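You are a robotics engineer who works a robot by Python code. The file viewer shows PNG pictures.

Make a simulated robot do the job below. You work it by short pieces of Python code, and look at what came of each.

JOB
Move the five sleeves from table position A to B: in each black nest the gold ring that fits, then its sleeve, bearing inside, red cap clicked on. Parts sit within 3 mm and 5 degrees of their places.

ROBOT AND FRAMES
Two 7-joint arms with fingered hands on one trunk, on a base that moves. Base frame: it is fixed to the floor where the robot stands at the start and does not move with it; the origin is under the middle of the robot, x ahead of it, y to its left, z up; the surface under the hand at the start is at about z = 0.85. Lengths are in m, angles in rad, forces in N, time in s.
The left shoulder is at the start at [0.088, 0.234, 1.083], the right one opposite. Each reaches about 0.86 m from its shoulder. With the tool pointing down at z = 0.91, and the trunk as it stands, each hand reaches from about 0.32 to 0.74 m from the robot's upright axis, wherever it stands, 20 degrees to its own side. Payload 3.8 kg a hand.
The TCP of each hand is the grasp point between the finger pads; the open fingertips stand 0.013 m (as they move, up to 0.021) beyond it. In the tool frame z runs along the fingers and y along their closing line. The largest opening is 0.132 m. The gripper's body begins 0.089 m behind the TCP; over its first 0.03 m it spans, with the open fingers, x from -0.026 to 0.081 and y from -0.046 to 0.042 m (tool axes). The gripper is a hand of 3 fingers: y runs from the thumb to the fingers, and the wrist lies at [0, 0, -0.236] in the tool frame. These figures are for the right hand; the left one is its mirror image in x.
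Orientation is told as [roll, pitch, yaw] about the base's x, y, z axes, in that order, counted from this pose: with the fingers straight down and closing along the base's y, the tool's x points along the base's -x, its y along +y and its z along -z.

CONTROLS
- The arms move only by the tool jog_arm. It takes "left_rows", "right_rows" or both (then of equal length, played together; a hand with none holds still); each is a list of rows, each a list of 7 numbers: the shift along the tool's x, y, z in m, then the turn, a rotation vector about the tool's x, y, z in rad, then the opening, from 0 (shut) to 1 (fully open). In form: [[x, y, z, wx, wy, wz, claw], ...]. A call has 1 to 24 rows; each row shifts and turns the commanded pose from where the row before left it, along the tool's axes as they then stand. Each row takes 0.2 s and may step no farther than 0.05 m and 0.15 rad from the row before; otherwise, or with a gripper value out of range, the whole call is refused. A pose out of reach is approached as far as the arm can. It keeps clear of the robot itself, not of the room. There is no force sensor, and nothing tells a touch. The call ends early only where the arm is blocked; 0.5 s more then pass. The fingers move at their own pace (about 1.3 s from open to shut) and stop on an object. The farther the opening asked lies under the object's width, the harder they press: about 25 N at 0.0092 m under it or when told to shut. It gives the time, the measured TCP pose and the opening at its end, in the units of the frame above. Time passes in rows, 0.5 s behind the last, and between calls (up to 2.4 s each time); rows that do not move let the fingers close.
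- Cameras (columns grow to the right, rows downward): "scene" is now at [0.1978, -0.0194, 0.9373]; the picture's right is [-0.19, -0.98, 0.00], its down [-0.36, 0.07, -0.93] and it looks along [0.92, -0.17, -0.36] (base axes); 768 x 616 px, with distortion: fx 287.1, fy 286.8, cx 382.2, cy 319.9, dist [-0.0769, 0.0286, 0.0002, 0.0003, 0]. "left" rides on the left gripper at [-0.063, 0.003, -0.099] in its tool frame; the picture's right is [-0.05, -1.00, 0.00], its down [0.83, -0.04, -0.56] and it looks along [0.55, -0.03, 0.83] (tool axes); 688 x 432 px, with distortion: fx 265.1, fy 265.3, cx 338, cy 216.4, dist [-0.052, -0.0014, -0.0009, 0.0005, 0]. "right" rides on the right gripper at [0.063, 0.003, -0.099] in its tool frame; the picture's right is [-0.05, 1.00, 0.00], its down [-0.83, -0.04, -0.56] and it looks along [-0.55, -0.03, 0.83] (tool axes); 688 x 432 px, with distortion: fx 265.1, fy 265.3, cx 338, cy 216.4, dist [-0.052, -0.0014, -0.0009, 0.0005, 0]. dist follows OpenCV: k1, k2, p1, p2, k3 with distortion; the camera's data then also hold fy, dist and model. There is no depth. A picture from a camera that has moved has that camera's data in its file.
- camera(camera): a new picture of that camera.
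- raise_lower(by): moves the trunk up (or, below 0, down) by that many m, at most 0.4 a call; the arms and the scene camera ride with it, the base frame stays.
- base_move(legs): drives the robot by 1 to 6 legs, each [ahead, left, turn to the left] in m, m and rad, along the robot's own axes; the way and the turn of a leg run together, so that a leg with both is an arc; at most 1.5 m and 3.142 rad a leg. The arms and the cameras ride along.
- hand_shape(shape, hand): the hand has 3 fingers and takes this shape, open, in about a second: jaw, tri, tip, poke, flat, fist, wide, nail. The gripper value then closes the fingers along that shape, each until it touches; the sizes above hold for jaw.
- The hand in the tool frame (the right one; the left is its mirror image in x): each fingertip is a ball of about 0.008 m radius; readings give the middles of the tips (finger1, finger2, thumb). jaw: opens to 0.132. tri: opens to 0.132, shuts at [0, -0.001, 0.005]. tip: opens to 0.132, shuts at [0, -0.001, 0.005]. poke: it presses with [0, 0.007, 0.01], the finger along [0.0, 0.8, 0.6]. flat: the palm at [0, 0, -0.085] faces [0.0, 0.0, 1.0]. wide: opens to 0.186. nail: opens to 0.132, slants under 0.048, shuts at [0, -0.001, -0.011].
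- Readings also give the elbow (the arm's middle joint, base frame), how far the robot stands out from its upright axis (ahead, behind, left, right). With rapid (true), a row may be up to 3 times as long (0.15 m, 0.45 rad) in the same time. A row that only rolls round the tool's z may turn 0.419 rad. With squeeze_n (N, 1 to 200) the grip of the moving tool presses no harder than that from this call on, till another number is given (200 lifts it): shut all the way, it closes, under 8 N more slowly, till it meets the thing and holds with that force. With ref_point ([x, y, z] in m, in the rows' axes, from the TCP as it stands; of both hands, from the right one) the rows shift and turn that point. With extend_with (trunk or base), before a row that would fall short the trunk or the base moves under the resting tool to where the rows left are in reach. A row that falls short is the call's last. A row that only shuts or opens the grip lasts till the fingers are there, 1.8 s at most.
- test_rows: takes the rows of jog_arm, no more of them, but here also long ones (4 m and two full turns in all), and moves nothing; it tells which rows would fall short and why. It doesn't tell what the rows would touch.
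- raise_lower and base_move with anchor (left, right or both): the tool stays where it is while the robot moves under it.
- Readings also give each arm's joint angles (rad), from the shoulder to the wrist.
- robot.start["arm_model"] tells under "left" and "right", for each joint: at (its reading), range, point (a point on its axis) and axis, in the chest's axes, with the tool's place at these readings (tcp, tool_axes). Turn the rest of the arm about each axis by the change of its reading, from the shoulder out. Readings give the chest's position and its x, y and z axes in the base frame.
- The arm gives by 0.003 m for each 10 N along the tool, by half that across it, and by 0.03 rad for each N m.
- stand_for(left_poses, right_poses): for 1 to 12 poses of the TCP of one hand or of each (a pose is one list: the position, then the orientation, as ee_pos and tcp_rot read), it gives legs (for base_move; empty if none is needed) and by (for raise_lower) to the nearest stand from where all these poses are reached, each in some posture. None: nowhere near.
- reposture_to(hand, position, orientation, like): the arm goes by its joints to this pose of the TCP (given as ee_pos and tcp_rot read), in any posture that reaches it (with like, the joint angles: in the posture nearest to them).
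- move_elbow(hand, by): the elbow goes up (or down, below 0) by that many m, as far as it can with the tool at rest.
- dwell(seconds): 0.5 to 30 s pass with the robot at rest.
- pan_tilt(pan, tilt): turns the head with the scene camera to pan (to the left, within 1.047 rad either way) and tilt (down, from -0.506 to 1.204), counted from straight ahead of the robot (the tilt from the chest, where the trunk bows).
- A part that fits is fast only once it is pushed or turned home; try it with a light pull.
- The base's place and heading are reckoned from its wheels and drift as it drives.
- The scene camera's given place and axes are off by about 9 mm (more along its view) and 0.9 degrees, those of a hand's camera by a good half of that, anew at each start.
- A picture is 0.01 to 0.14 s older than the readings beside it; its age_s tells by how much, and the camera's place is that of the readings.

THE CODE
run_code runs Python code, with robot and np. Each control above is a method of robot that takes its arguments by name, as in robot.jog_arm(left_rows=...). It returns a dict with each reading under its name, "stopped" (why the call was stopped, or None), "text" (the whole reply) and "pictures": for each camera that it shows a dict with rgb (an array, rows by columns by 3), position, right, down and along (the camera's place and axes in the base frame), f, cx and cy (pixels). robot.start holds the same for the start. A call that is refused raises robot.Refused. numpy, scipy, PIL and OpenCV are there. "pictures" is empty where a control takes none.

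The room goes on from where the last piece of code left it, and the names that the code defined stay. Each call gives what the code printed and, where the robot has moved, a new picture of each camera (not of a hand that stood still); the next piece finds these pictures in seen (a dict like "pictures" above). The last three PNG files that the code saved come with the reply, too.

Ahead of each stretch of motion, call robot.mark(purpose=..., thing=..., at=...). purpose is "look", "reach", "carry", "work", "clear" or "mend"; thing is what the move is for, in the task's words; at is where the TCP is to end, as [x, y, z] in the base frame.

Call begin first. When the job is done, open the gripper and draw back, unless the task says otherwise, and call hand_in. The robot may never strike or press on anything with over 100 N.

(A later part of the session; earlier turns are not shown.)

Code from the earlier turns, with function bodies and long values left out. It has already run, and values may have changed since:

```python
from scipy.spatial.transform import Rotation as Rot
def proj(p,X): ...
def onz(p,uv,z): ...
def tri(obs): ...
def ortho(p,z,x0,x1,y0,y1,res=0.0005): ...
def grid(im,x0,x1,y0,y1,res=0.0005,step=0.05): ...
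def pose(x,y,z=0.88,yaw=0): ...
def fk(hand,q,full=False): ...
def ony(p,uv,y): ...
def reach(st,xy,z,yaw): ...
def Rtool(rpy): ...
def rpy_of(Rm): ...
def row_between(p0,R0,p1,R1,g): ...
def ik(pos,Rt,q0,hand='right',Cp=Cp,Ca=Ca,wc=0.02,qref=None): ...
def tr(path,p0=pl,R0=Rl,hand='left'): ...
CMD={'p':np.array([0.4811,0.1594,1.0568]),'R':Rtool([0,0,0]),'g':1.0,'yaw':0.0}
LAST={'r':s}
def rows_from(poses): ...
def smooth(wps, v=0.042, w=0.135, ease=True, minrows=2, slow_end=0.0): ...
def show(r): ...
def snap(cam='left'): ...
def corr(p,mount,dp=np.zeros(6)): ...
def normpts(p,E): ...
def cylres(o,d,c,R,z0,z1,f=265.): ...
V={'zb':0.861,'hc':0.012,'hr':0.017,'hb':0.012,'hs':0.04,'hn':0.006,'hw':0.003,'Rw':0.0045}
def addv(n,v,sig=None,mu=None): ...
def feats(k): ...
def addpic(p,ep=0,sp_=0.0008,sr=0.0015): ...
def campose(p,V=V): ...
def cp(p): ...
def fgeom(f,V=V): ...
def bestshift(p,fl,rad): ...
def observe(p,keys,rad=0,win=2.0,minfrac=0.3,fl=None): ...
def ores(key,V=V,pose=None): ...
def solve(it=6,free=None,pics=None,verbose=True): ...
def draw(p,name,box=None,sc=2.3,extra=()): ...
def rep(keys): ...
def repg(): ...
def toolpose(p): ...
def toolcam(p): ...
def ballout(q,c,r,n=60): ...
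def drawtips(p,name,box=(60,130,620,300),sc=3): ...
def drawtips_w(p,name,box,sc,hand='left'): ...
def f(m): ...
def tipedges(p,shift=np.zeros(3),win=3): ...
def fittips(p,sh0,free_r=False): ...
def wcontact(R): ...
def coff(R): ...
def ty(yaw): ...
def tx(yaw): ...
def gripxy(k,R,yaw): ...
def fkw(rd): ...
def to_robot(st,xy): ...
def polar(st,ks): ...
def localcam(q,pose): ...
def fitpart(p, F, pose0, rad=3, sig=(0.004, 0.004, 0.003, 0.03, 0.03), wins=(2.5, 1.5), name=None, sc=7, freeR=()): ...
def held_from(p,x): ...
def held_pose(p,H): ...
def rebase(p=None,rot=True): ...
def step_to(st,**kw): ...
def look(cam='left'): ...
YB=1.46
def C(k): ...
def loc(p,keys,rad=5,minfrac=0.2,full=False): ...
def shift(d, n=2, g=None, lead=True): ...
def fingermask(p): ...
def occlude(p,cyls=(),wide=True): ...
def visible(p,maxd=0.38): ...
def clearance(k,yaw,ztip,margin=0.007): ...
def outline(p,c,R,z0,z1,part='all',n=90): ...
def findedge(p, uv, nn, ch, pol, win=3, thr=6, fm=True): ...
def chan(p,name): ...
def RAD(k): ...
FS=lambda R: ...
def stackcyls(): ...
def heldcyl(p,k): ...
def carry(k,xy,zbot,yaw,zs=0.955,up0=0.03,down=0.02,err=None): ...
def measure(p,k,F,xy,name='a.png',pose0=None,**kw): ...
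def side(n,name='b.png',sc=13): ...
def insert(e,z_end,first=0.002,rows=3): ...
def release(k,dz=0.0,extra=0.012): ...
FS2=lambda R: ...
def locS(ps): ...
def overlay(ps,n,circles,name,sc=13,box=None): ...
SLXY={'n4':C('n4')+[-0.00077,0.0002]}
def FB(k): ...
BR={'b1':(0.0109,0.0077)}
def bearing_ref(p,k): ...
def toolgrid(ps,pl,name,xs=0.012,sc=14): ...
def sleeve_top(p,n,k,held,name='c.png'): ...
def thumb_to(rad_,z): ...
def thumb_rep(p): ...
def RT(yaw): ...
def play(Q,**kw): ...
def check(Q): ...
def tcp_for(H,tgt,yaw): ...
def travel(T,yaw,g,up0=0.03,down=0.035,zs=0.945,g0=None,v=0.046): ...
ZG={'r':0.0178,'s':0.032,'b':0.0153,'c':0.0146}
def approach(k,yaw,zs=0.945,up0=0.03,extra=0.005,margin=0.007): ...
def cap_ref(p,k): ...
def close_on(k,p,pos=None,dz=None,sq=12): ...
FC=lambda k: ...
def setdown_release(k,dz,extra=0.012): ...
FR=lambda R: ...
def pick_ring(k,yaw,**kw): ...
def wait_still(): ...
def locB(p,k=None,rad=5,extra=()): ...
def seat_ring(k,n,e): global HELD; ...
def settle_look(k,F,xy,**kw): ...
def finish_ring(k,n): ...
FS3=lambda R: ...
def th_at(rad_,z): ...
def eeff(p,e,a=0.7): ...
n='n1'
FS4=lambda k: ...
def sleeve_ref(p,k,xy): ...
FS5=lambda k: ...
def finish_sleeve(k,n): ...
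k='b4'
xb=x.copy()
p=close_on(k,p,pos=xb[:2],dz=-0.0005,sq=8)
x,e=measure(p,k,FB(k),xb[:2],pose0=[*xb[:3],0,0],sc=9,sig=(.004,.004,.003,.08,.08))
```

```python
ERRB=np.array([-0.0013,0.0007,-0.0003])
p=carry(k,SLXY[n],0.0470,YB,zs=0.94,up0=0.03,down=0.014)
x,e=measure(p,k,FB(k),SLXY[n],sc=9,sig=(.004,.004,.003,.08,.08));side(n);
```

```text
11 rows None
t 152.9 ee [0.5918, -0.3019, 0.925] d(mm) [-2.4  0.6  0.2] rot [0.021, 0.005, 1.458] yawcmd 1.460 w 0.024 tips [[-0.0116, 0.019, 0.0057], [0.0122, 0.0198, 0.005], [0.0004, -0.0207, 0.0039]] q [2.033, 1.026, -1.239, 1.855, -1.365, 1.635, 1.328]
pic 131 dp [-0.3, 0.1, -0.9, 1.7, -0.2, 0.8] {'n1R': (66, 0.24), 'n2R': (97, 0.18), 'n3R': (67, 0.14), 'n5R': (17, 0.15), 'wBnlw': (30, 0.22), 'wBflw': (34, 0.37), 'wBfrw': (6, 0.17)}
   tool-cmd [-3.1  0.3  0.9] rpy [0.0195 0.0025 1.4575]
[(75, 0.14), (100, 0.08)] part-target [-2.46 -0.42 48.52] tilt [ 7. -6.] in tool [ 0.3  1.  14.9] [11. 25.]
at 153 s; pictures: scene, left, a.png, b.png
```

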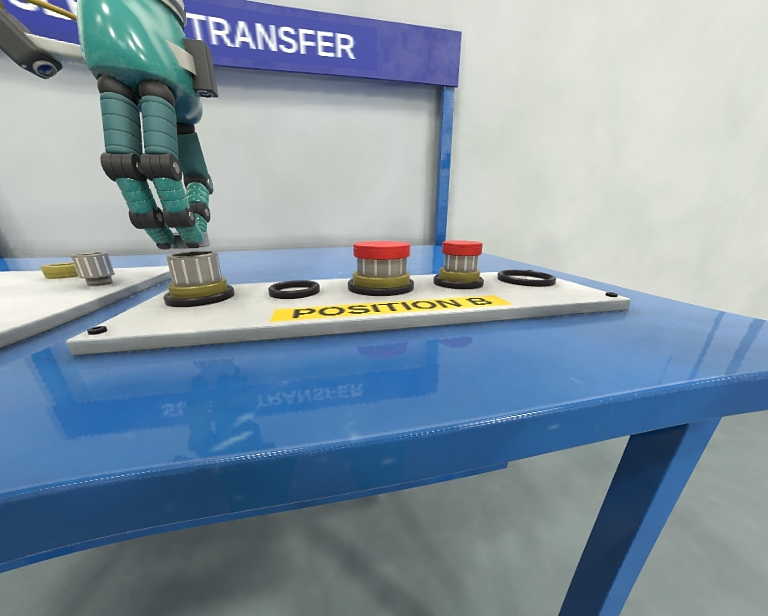

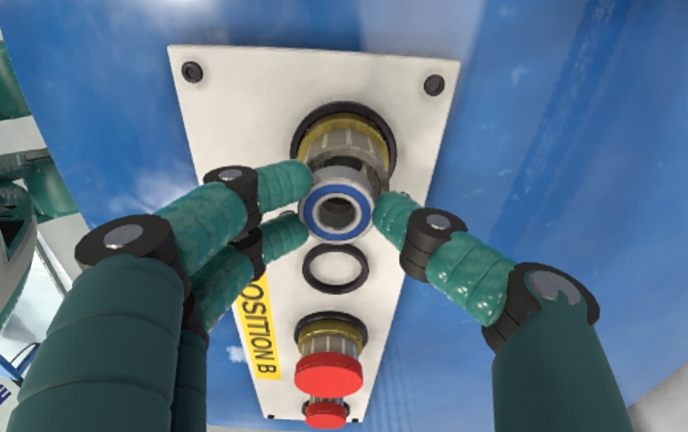

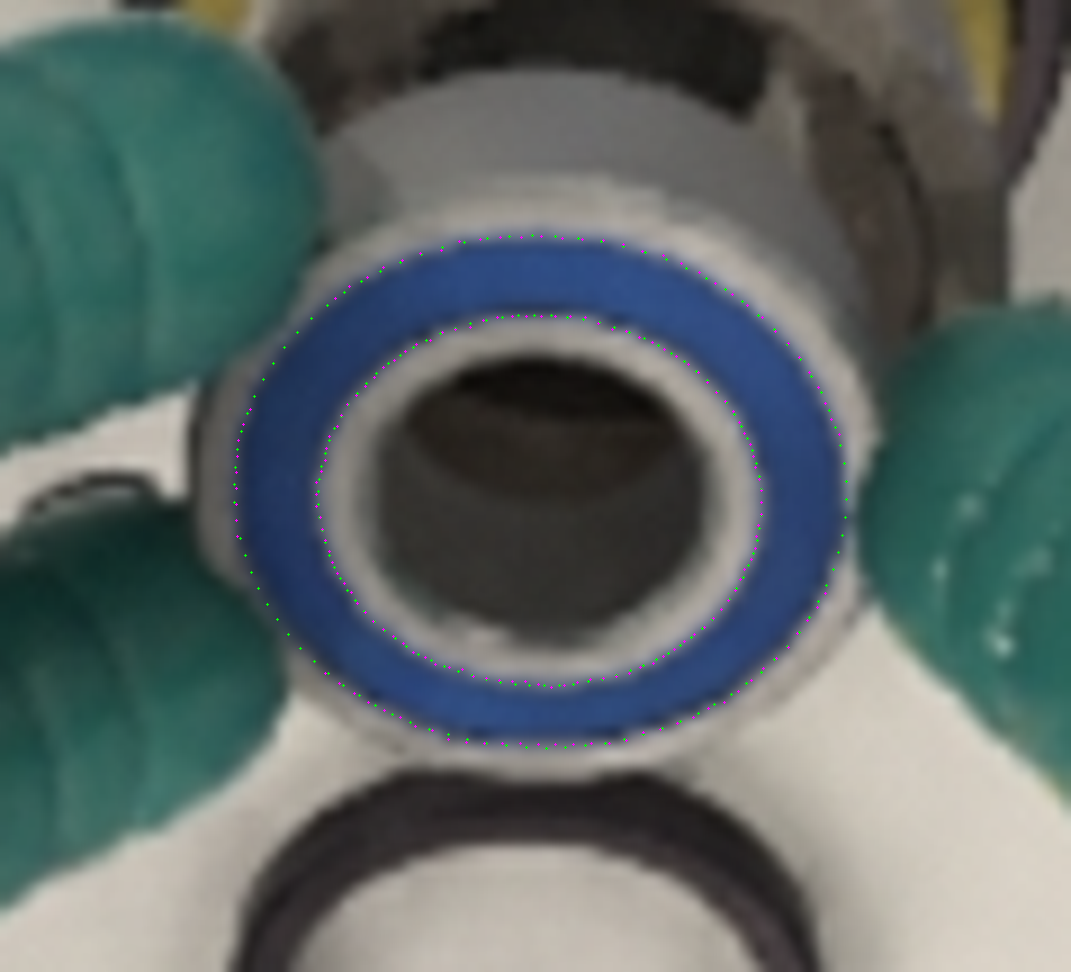

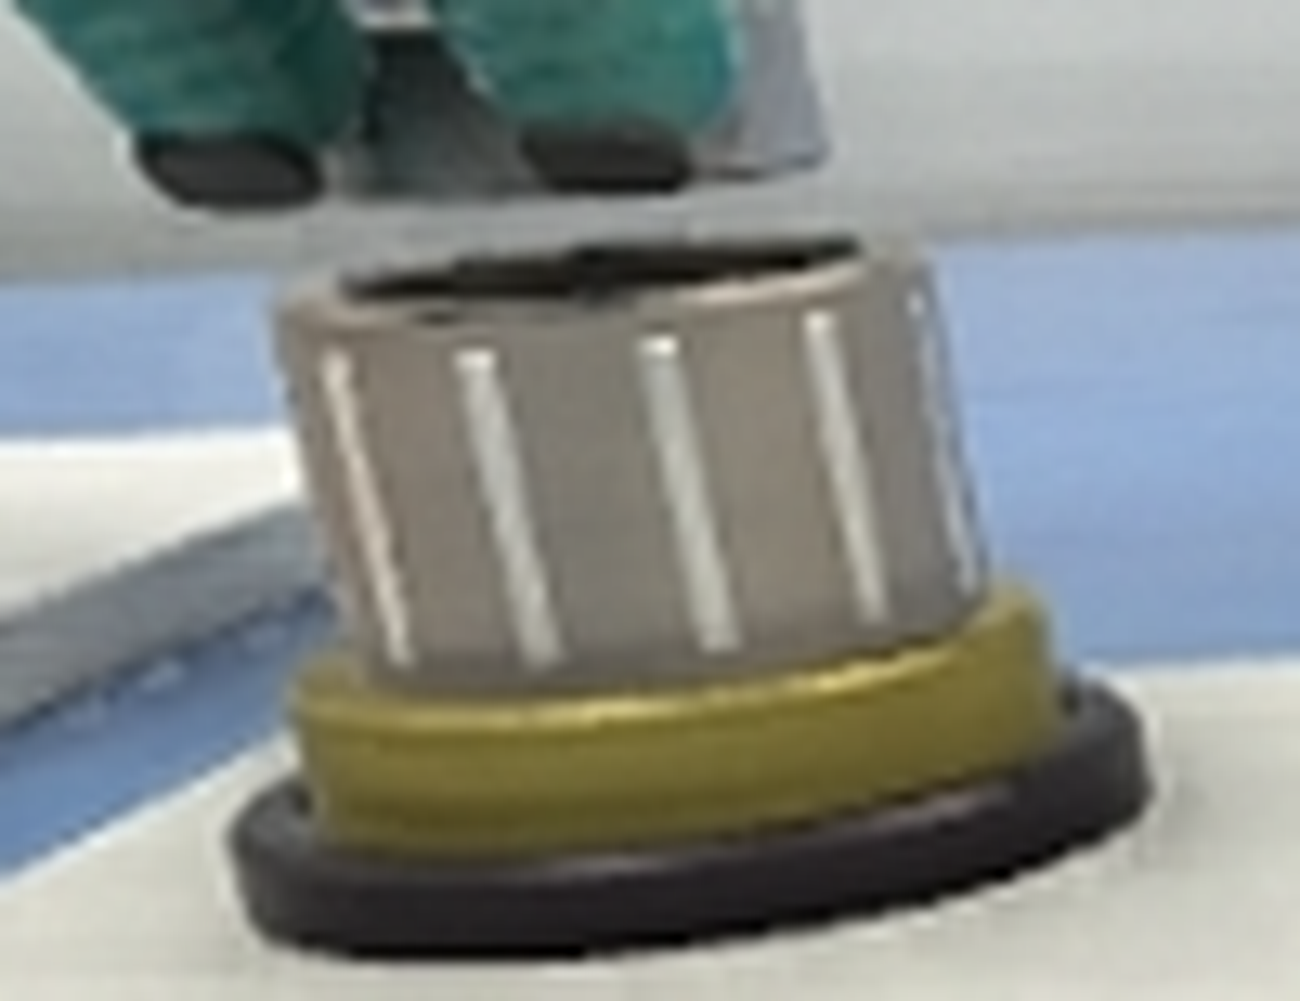

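```python
HELD=held_from(p,x);MEAN=np.array([-0.0016,0.0007,0])
ee=eeff(p,e,0.4);print(ee*1e3)
r=insert(ee,0.0433,first=0.002,rows=2)
p=look();locB(p,k);x,e=measure(p,k,FB(k),SLXY[n],sc=9,sig=(.004,.004,.003,.08,.08));side(n);
```

```text
[-1.8577 -0.2401 48.5178]
t 153.8 ee [0.595, -0.3025, 0.9192] d(mm) [-1.1 -0.3 -0.4] rot [0.019, 0.005, 1.458] yawcmd 1.460 w 0.024 tips [[-0.0116, 0.019, 0.0057], [0.0122, 0.0198, 0.005], [0.0004, -0.0207, 0.0039]] q [2.025, 1.021, -1.243, 1.848, -1.377, 1.628, 1.321]
pic 133 dp [0.1, -0.2, -0.2, 0.2, -0.4, -0.1] {'n1R': (65, 0.23), 'n2R': (115, 0.15), 'n3R': (73, 0.19), 'n5R': (31, 0.14), 'wBnlw': (31, 0.39), 'wBnrw': (16, 0.36), 'wBflw': (35, 0.44)}
   tool-cmd [-2.  -0.1  0.4] rpy [0.0176 0.0026 1.4576]
[(73, 0.1), (100, 0.11)] part-target [ 0.57 -0.43 42.91] tilt [ 12. -10.] in tool [ 0.2  0.9 14.8] [16. 26.]
at 154 s; pictures: scene, left, a.png, b.png
```

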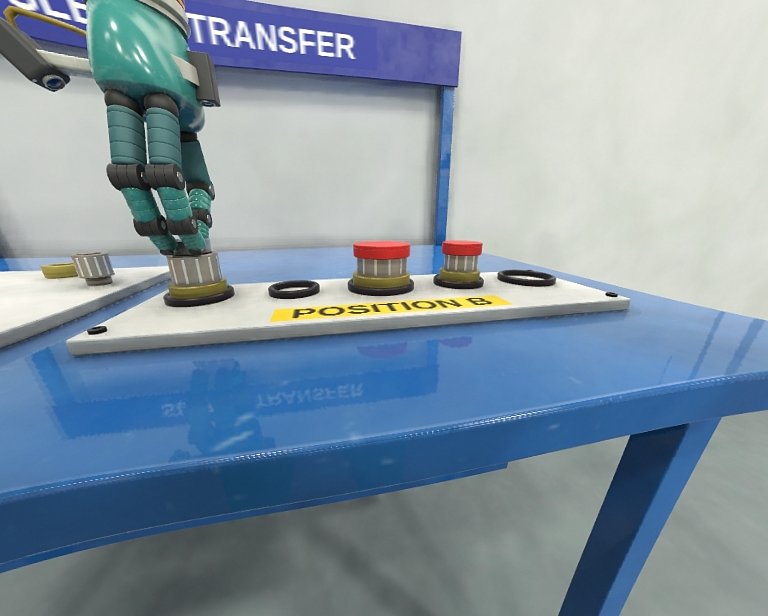

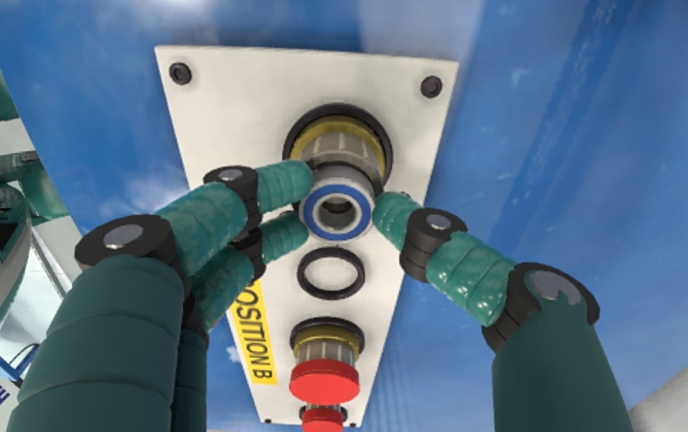

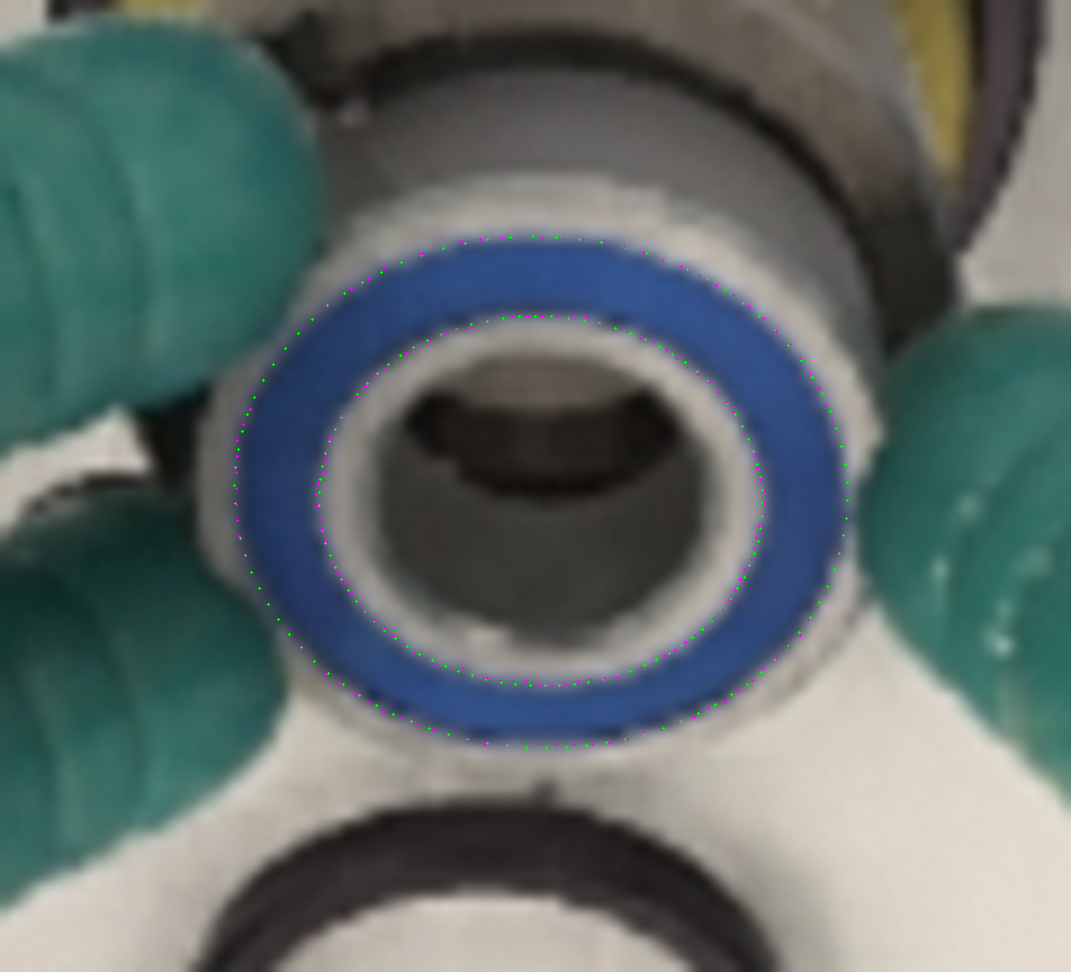

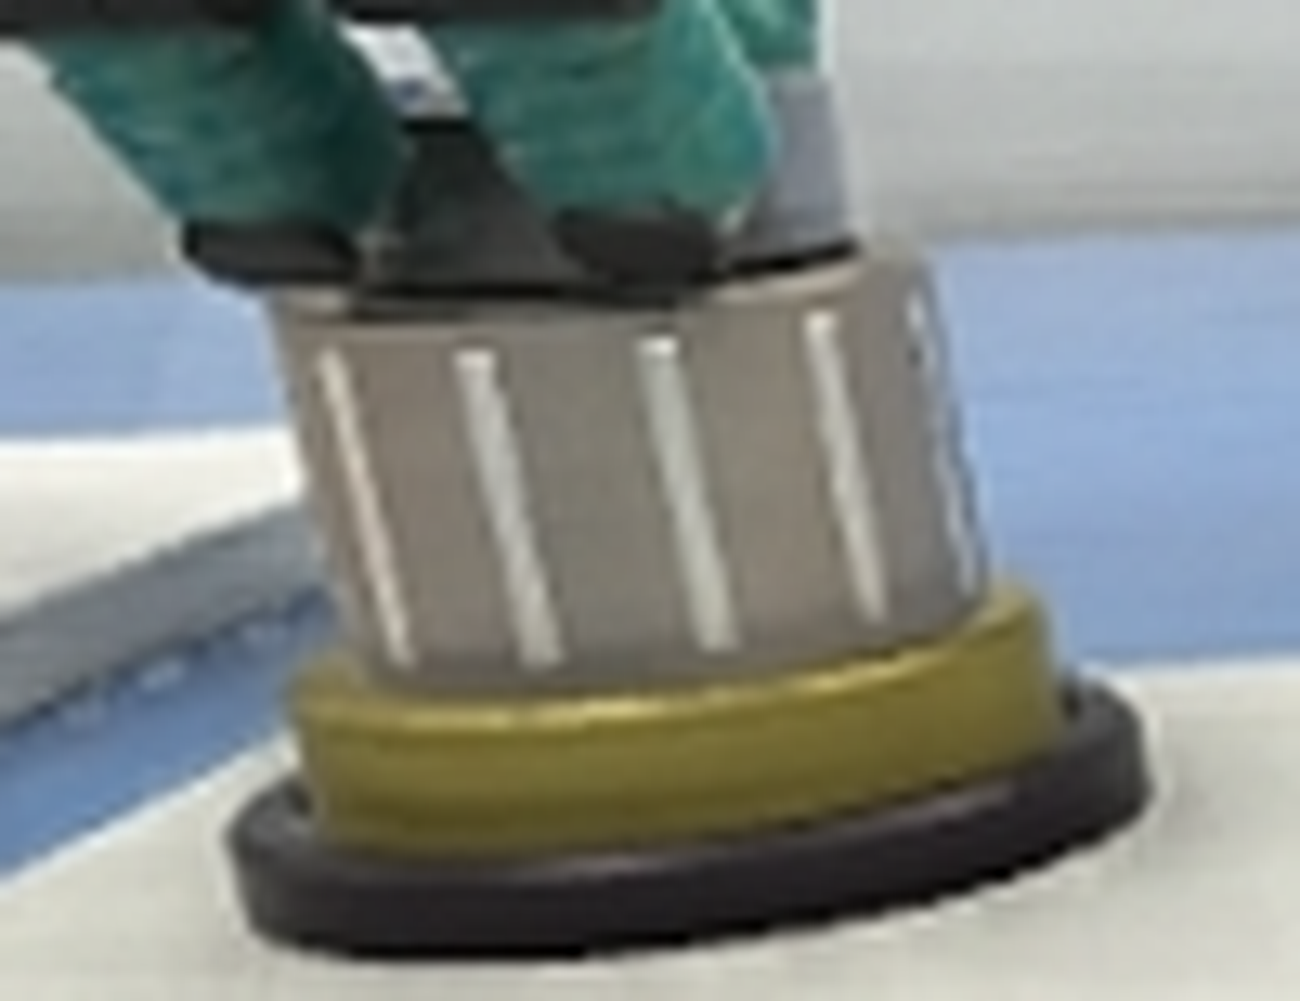

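```python
P=CMD['p'].copy();d=np.array([-e[0]*0.9,-e[1]*0.9,0.0411-e[2]])
r=play([[*(P+d*[1,1,0.3]),YB,0],[*(P+d),YB,0]],squeeze_n=3)
p=look();locB(p,k);x,e=measure(p,k,FB(k),SLXY[n],sc=9,sig=(.004,.004,.003,.08,.08));side(n);
```

```text
t 154.7 ee [0.5929, -0.3006, 0.9172] d(mm) [-2.6  1.3 -0.6] rot [0.019, 0.005, 1.458] yawcmd 1.460 w 0.0246 tips [[-0.0115, 0.019, 0.0035], [0.0122, 0.0198, 0.005], [-0.0001, -0.0203, 0.0043]] q [2.021, 1.025, -1.244, 1.854, -1.379, 1.627, 1.321]
pic 135 dp [0.2, 1.5, -1.4, -0.3, -0.3, 0.2] {'n1R': (64, 0.26), 'n2R': (120, 0.16), 'n3R': (73, 0.13), 'n5R': (29, 0.2), 'wBnlw': (33, 0.35), 'wBnrw': (16, 0.21), 'wBflw': (35, 0.45)}
   tool-cmd [-2.   0.7  0.9] rpy [0.018  0.0025 1.4581]
[(80, 0.1), (100, 0.11)] part-target [ 0.24  0.91 41.49] tilt [37. 13.] in tool [ 0.1  0.8 14.9] [38.  0.]
at 155 s; pictures: scene, a.png, b.png
```

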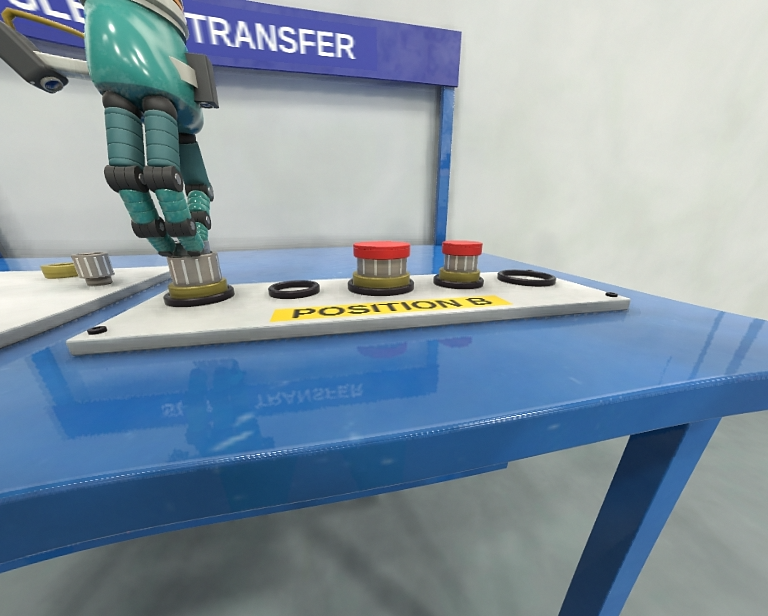

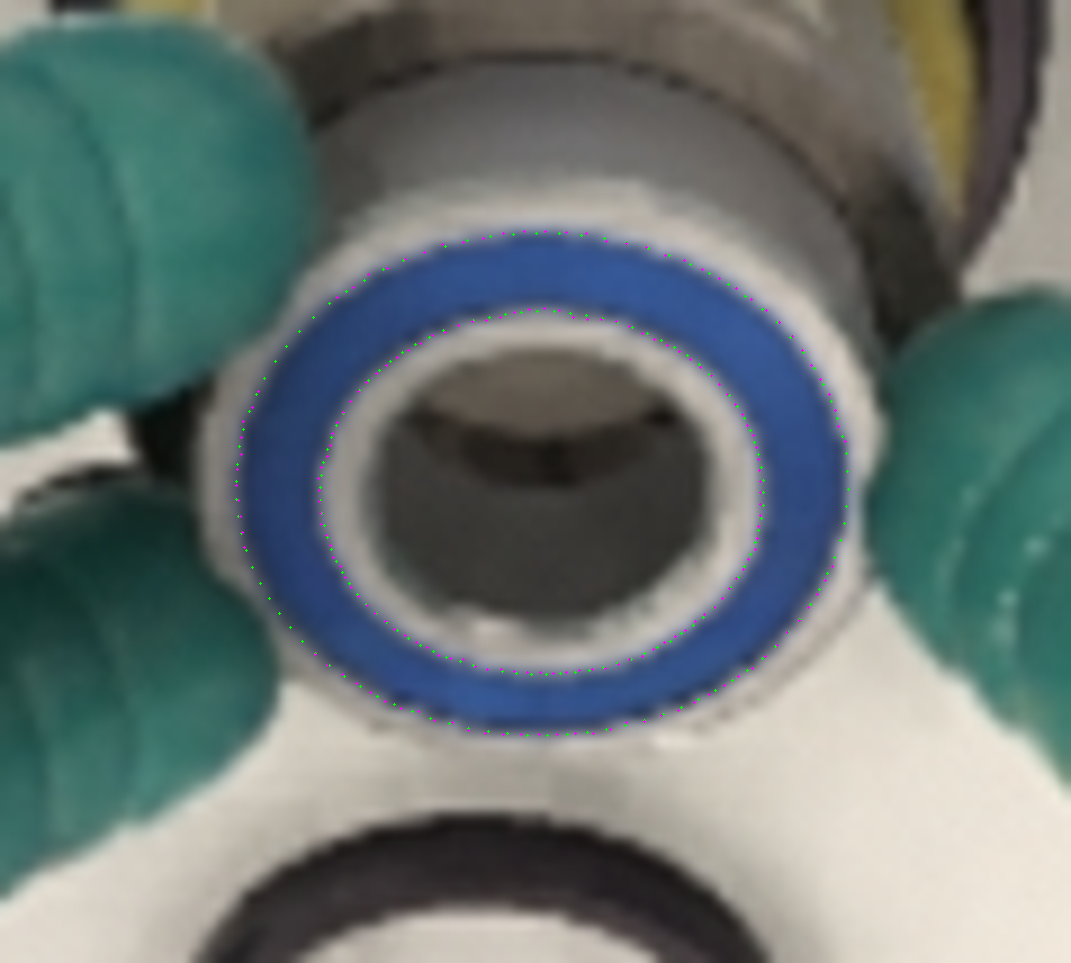

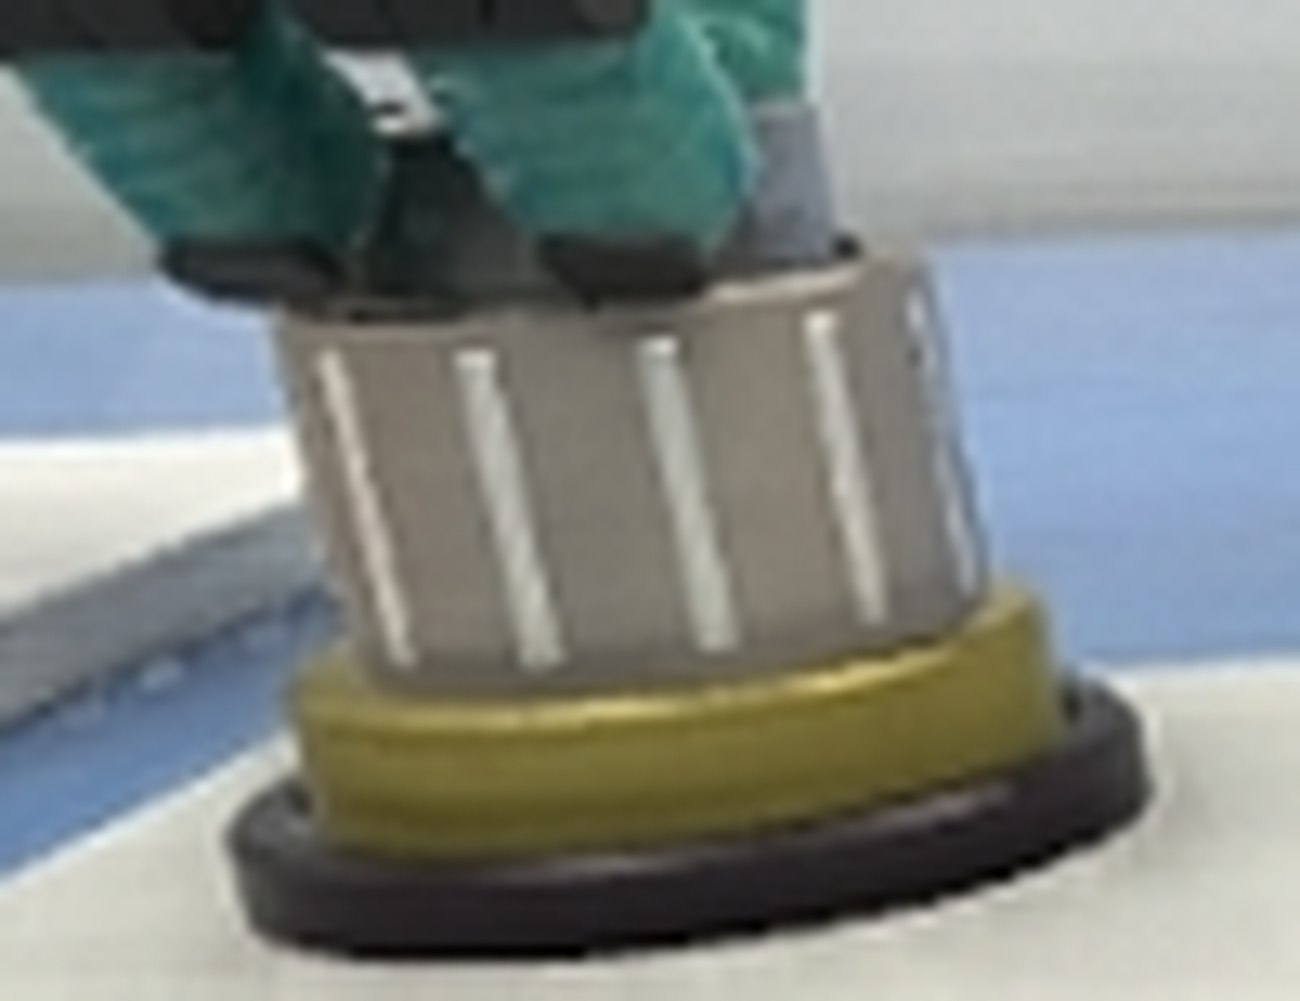

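```python
P=CMD['p'].copy();d=np.array([-0.0001,-0.0009,0.0])
r=play([[*(P+d),YB,0]])
p=look();locB(p,k);x,e=measure(p,k,FB(k),SLXY[n],sc=9,sig=(.004,.004,.003,.08,.08));side(n);
```

```text
t 155.3 ee [0.5934, -0.3019, 0.9179] d(mm) [-2.   0.9  0.1] rot [0.021, 0.005, 1.458] yawcmd 1.460 w 0.0235 tips [[-0.0118, 0.0198, 0.0048], [0.012, 0.0197, 0.0058], [-0.0001, -0.0203, 0.0043]] q [2.021, 1.023, -1.243, 1.852, -1.377, 1.627, 1.323]
pic 137 dp [0.2, -0.3, -0.2, 0.9, -0.6, -0.5] {'n1R': (65, 0.24), 'n2R': (120, 0.18), 'n3R': (72, 0.15), 'n5R': (30, 0.1), 'wBnlw': (33, 0.37), 'wBnrw': (16, 0.3), 'wBflw': (35, 0.33)}
   tool-cmd [-2.3  0.8  1.2] rpy [0.0181 0.0031 1.4581]
[(79, 0.1), (100, 0.1)] part-target [ 0.01 -0.   41.42] tilt [32. -7.] in tool [ 0.2  0.6 15.3] [36. 21.]
at 155 s; pictures: scene, a.png, b.png
```

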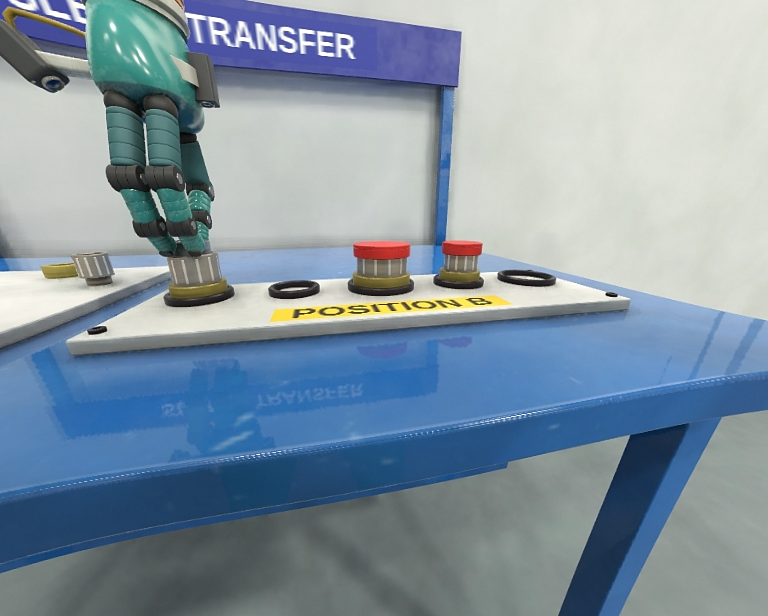

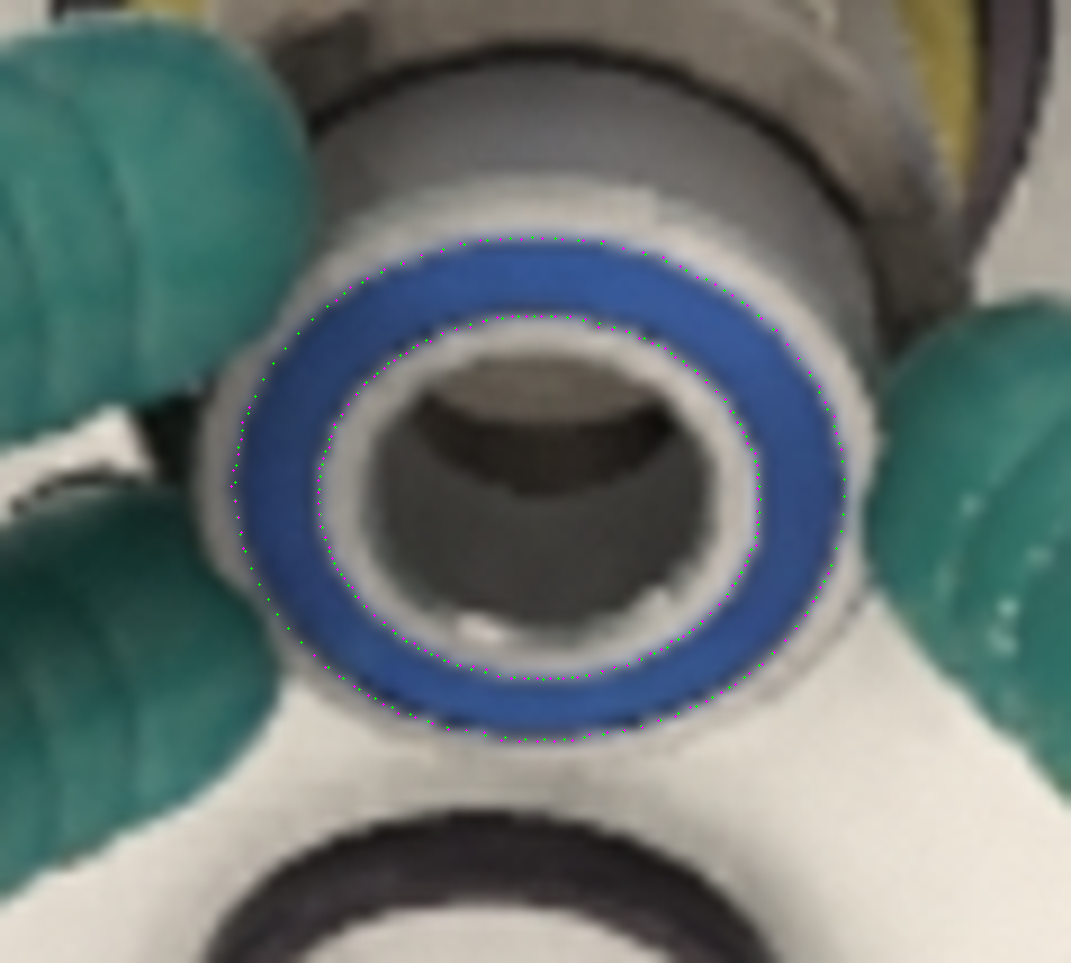

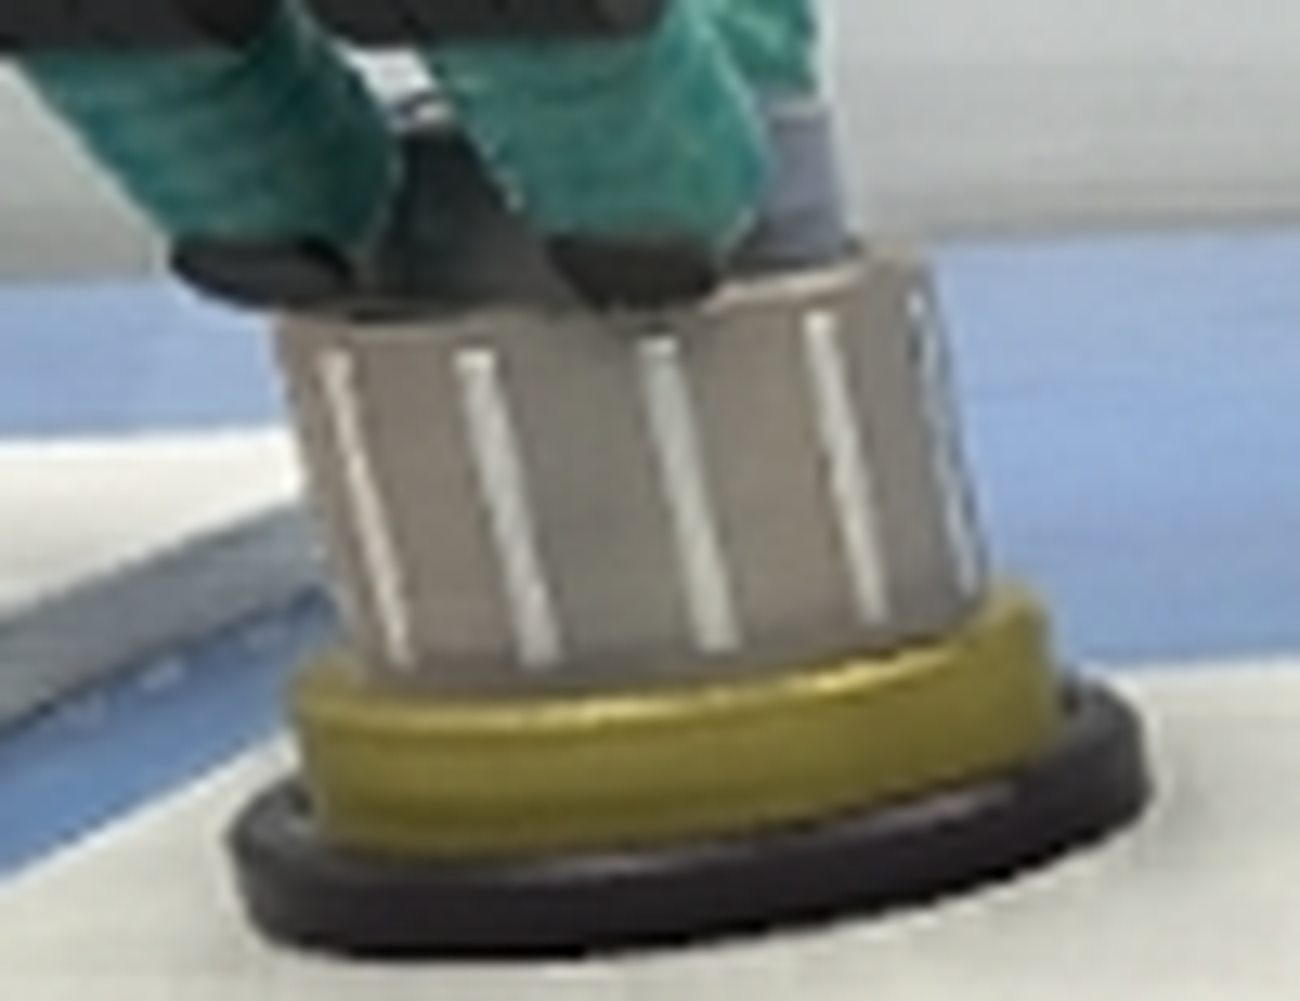

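```python
def bearing_state(p,k,n):
    best=None
    for tx_,ty_,zz in ((0,0,0.028),(0.15,0,0.031),(-0.15,0,0.031),(0,0.15,0.031),(0,-0.15,0.031),(0.3,0,0.037),(-0.3,0,0.037),(0,0.3,0.037),(0,-0.3,0.037),(0,0,0.041)):
        try: x_,info=fitpart(p,FB(k),[*(SLXY[n]+0.006*np.array([-ty_,tx_])),V['zb']+zz,tx_,ty_],sig=(.004,.004,.004,.2,.2),rad=8,wins=(4,3,2,1.5))
        except Exception as ex: continue
        sc_=sum(a/(1+5*b) for a,b in info)
        if best is None or sc_>best[0]: best=(sc_,x_)
    xk,info=fitpart(p,FB(k),best[1],sig=(.004,.004,.004,.2,.2),rad=0,name='a.png',sc=9);print('bearing',((xk[:3]-[*SLXY[n],V['zb']])*1e3).round(2),xk[3:].round(3),info);return xk
p=release(k);p=look();locB(p);xk=bearing_state(p,k,n);side(n);
```

```text
t 156.5 ee [0.5934, -0.302, 0.9178] d(mm) [-2.   0.8  0. ] rot [0.019, 0.005, 1.458] yawcmd 1.460 w 0.0411 tips [[-0.0124, 0.0287, 0.0059], [0.0124, 0.0285, 0.0045], [0.0001, -0.0304, 0.004]] q [2.021, 1.023, -1.243, 1.854, -1.377, 1.627, 1.323]
pic 140 dp [0.3, -0.3, -0.1, 0.8, -0.3, -0.5] {'n1R': (66, 0.27), 'n2R': (120, 0.17), 'n3R': (72, 0.15), 'n5R': (31, 0.18), 'wBnlw': (33, 0.4), 'wBnrw': (16, 0.23), 'wBflw': (35, 0.36)}
   tool-cmd [-2.3  0.7  1.1] rpy [0.0178 0.0031 1.458 ]
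bearing [ 1.07 -0.75 37.42] [-0.185 -0.236] [(100, 0.1), (100, 0.12)]
at 157 s; pictures: scene, left, a.png, b.png
```

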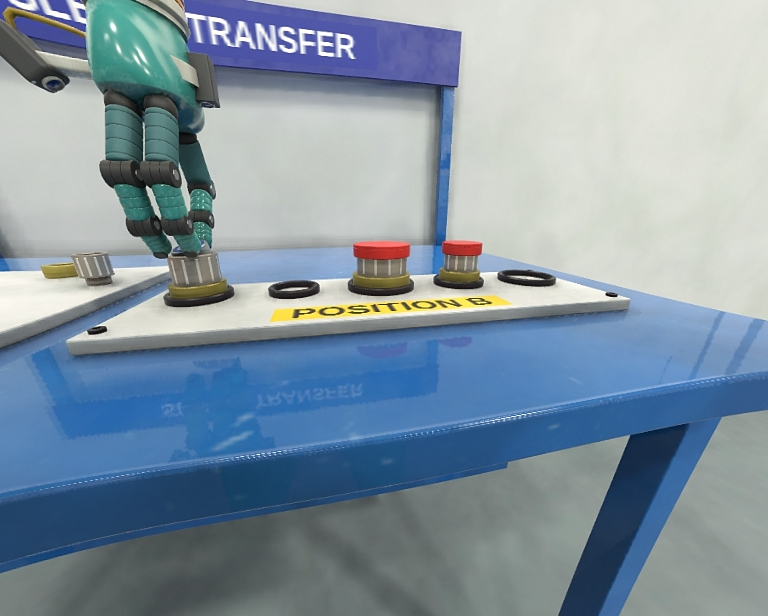

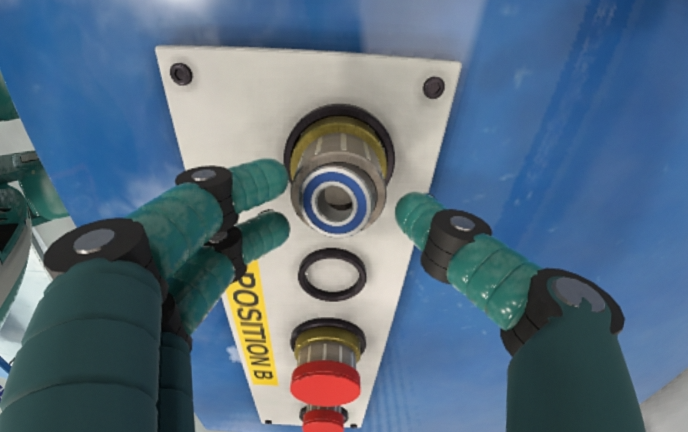

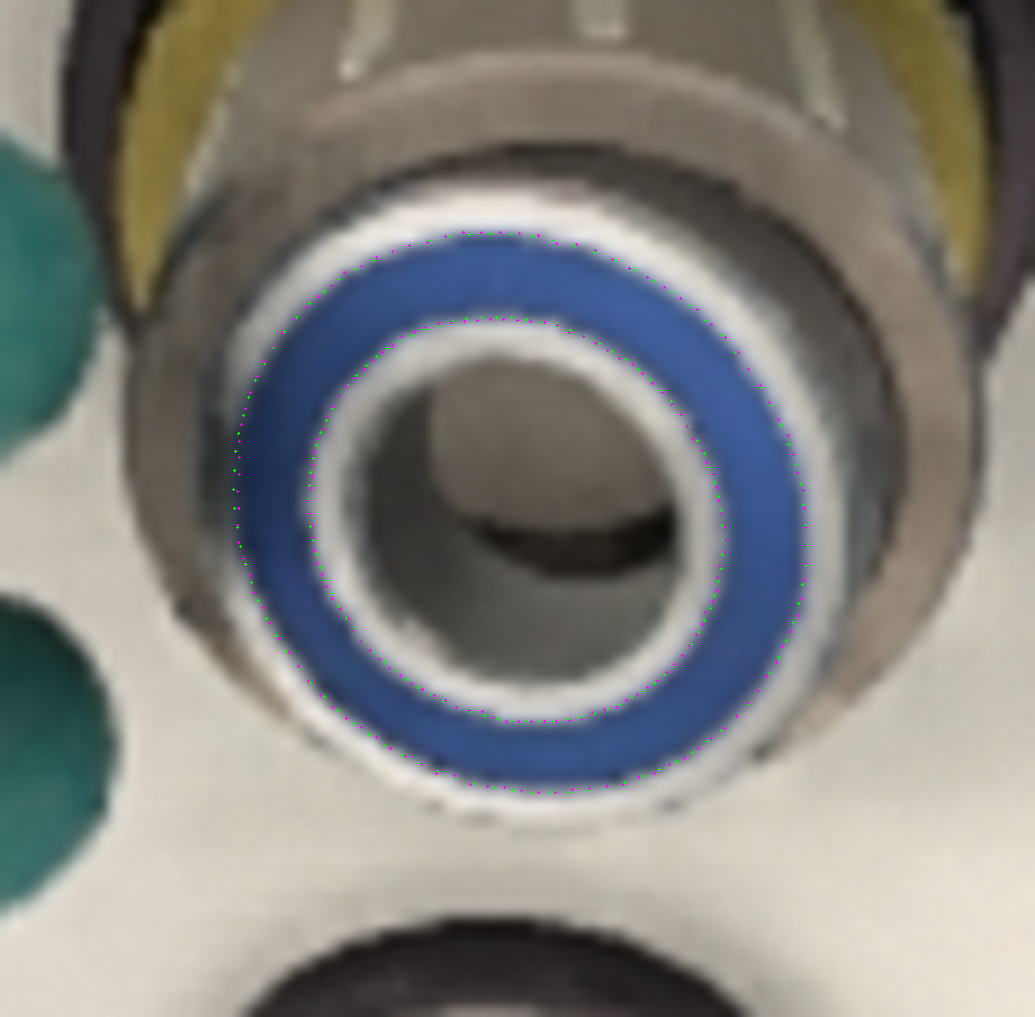

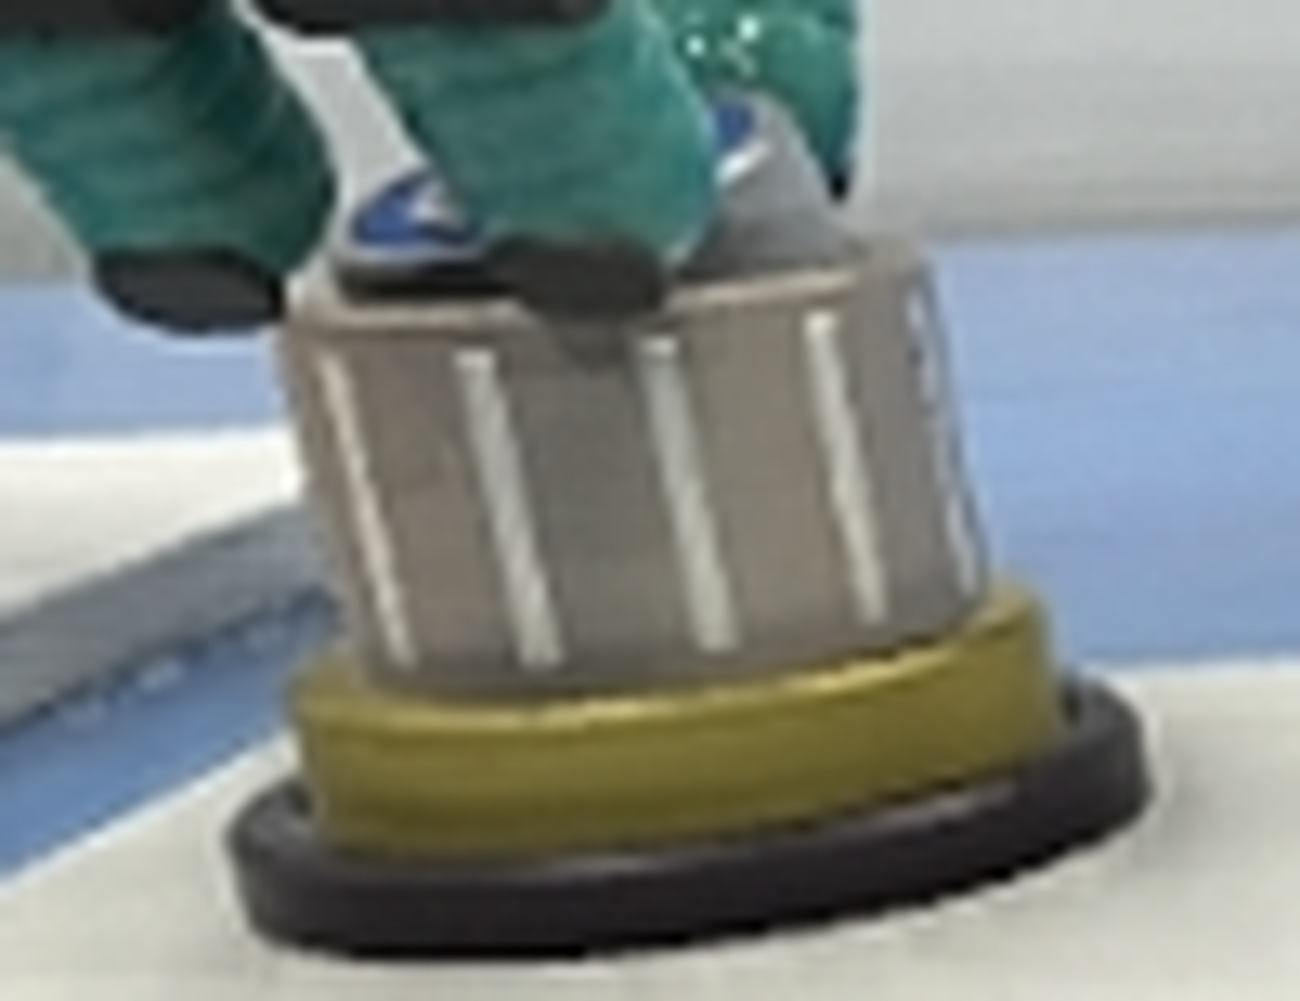

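```python
def thumb_press(p,k,n,xk,zend=0.0605):
    Rb=RAD(k);ax=Rot.from_rotvec([xk[3],xk[4],0]).as_matrix()[:,2];U=-ax[:2]/np.linalg.norm(ax[:2]);rv=np.r_[U,0]-ax*(ax[:2]@U);rv/=np.linalg.norm(rv)
    top=xk[:3]+rv*Rb+ax*0.012;zt=top[2]-V['zb'];print('high side',U,'top edge',(top[:2]-SLXY[n])@U,zt)
    off=toolpose(p)[0]-CMD['p'];off[2]=0.0;th=RT(YB)@np.array([0,LAST['r'].get('_thy',THY),0])*[1,1,0]
    c=top[:2]-U*0.003+[0.0015,0]
    A=np.array([*c,V['zb']+zt+0.0144+0.005])-th-off;B=np.array([*(c+U*0.0023),V['zb']+zend])-th-off;P0=CMD['p'].copy();g=CMD['g'];dxy=(A-P0)*[1,1,0];zt_=max(A[2]+0.002,P0[2]+0.016)
    Q=[[*(P0+[0,0,0.010]),YB,g],[*(P0[:2]+dxy[:2]*0.1),zt_,YB,g],[*(P0[:2]+dxy[:2]*0.7),zt_+0.001,YB,g],[*A,YB,g]]
    A2=A-[0,0,0.003];Q.append([*A2,YB,g])
    for a in (0.33,0.66,1.0): Q.append([*(A2+(B-A2)*a),YB,g])
    print(np.round(Q,4)[:,:3]);robot.mark(purpose='mend',thing='bearing',at=[round(float(v),3) for v in B])
    r=play(np.array(Q));p=look();return p
THY=-0.0304
p=thumb_press(p,k,n,xk);locB(p);xk=bearing_state(p,k,n);side(n);
```

```text
high side [ 0.786  -0.6182] top edge 0.012096452229991651 0.05331452814126658
[[ 0.5954 -0.3028  0.9278]
 [ 0.5932 -0.303   0.937 ]
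 [ 0.5798 -0.3043  0.938 ]
 [ 0.573  -0.3049  0.935 ]
 [ 0.573  -0.3049  0.932 ]
 [ 0.5736 -0.3054  0.929 ]
 [ 0.5742 -0.3059  0.9259]
 [ 0.5748 -0.3064  0.9228]]
t 158.6 ee [0.5732, -0.3053, 0.922] d(mm) [-1.6  1.1 -0.8] rot [0.019, 0.005, 1.458] yawcmd 1.460 w 0.042 tips [[-0.0124, 0.0287, 0.0059], [0.0124, 0.0285, 0.0045], [0.0001, -0.0304, 0.004]] q [2.03, 1.026, -1.229, 1.918, -1.363, 1.63, 1.389]
pic 142 dp [-0.1, 0.9, 0.2, 1.5, -0.4, 1.0] {'n1R': (74, 0.23), 'n2R': (120, 0.17), 'n3R': (71, 0.17), 'n5R': (23, 0.09), 'wBnlw': (34, 0.44), 'wBnrw': (16, 0.27), 'wBflw': (33, 0.41), 'wBfrw': (11, 0.21)}
   tool-cmd [-1.1  0.9  0.4] rpy [0.0178 0.0025 1.4573]
bearing [-0.19  1.64 37.26] [0.227 0.071] [(77, 0.1), (78, 0.12)]
at 159 s; pictures: scene, left, a.png, b.png
```

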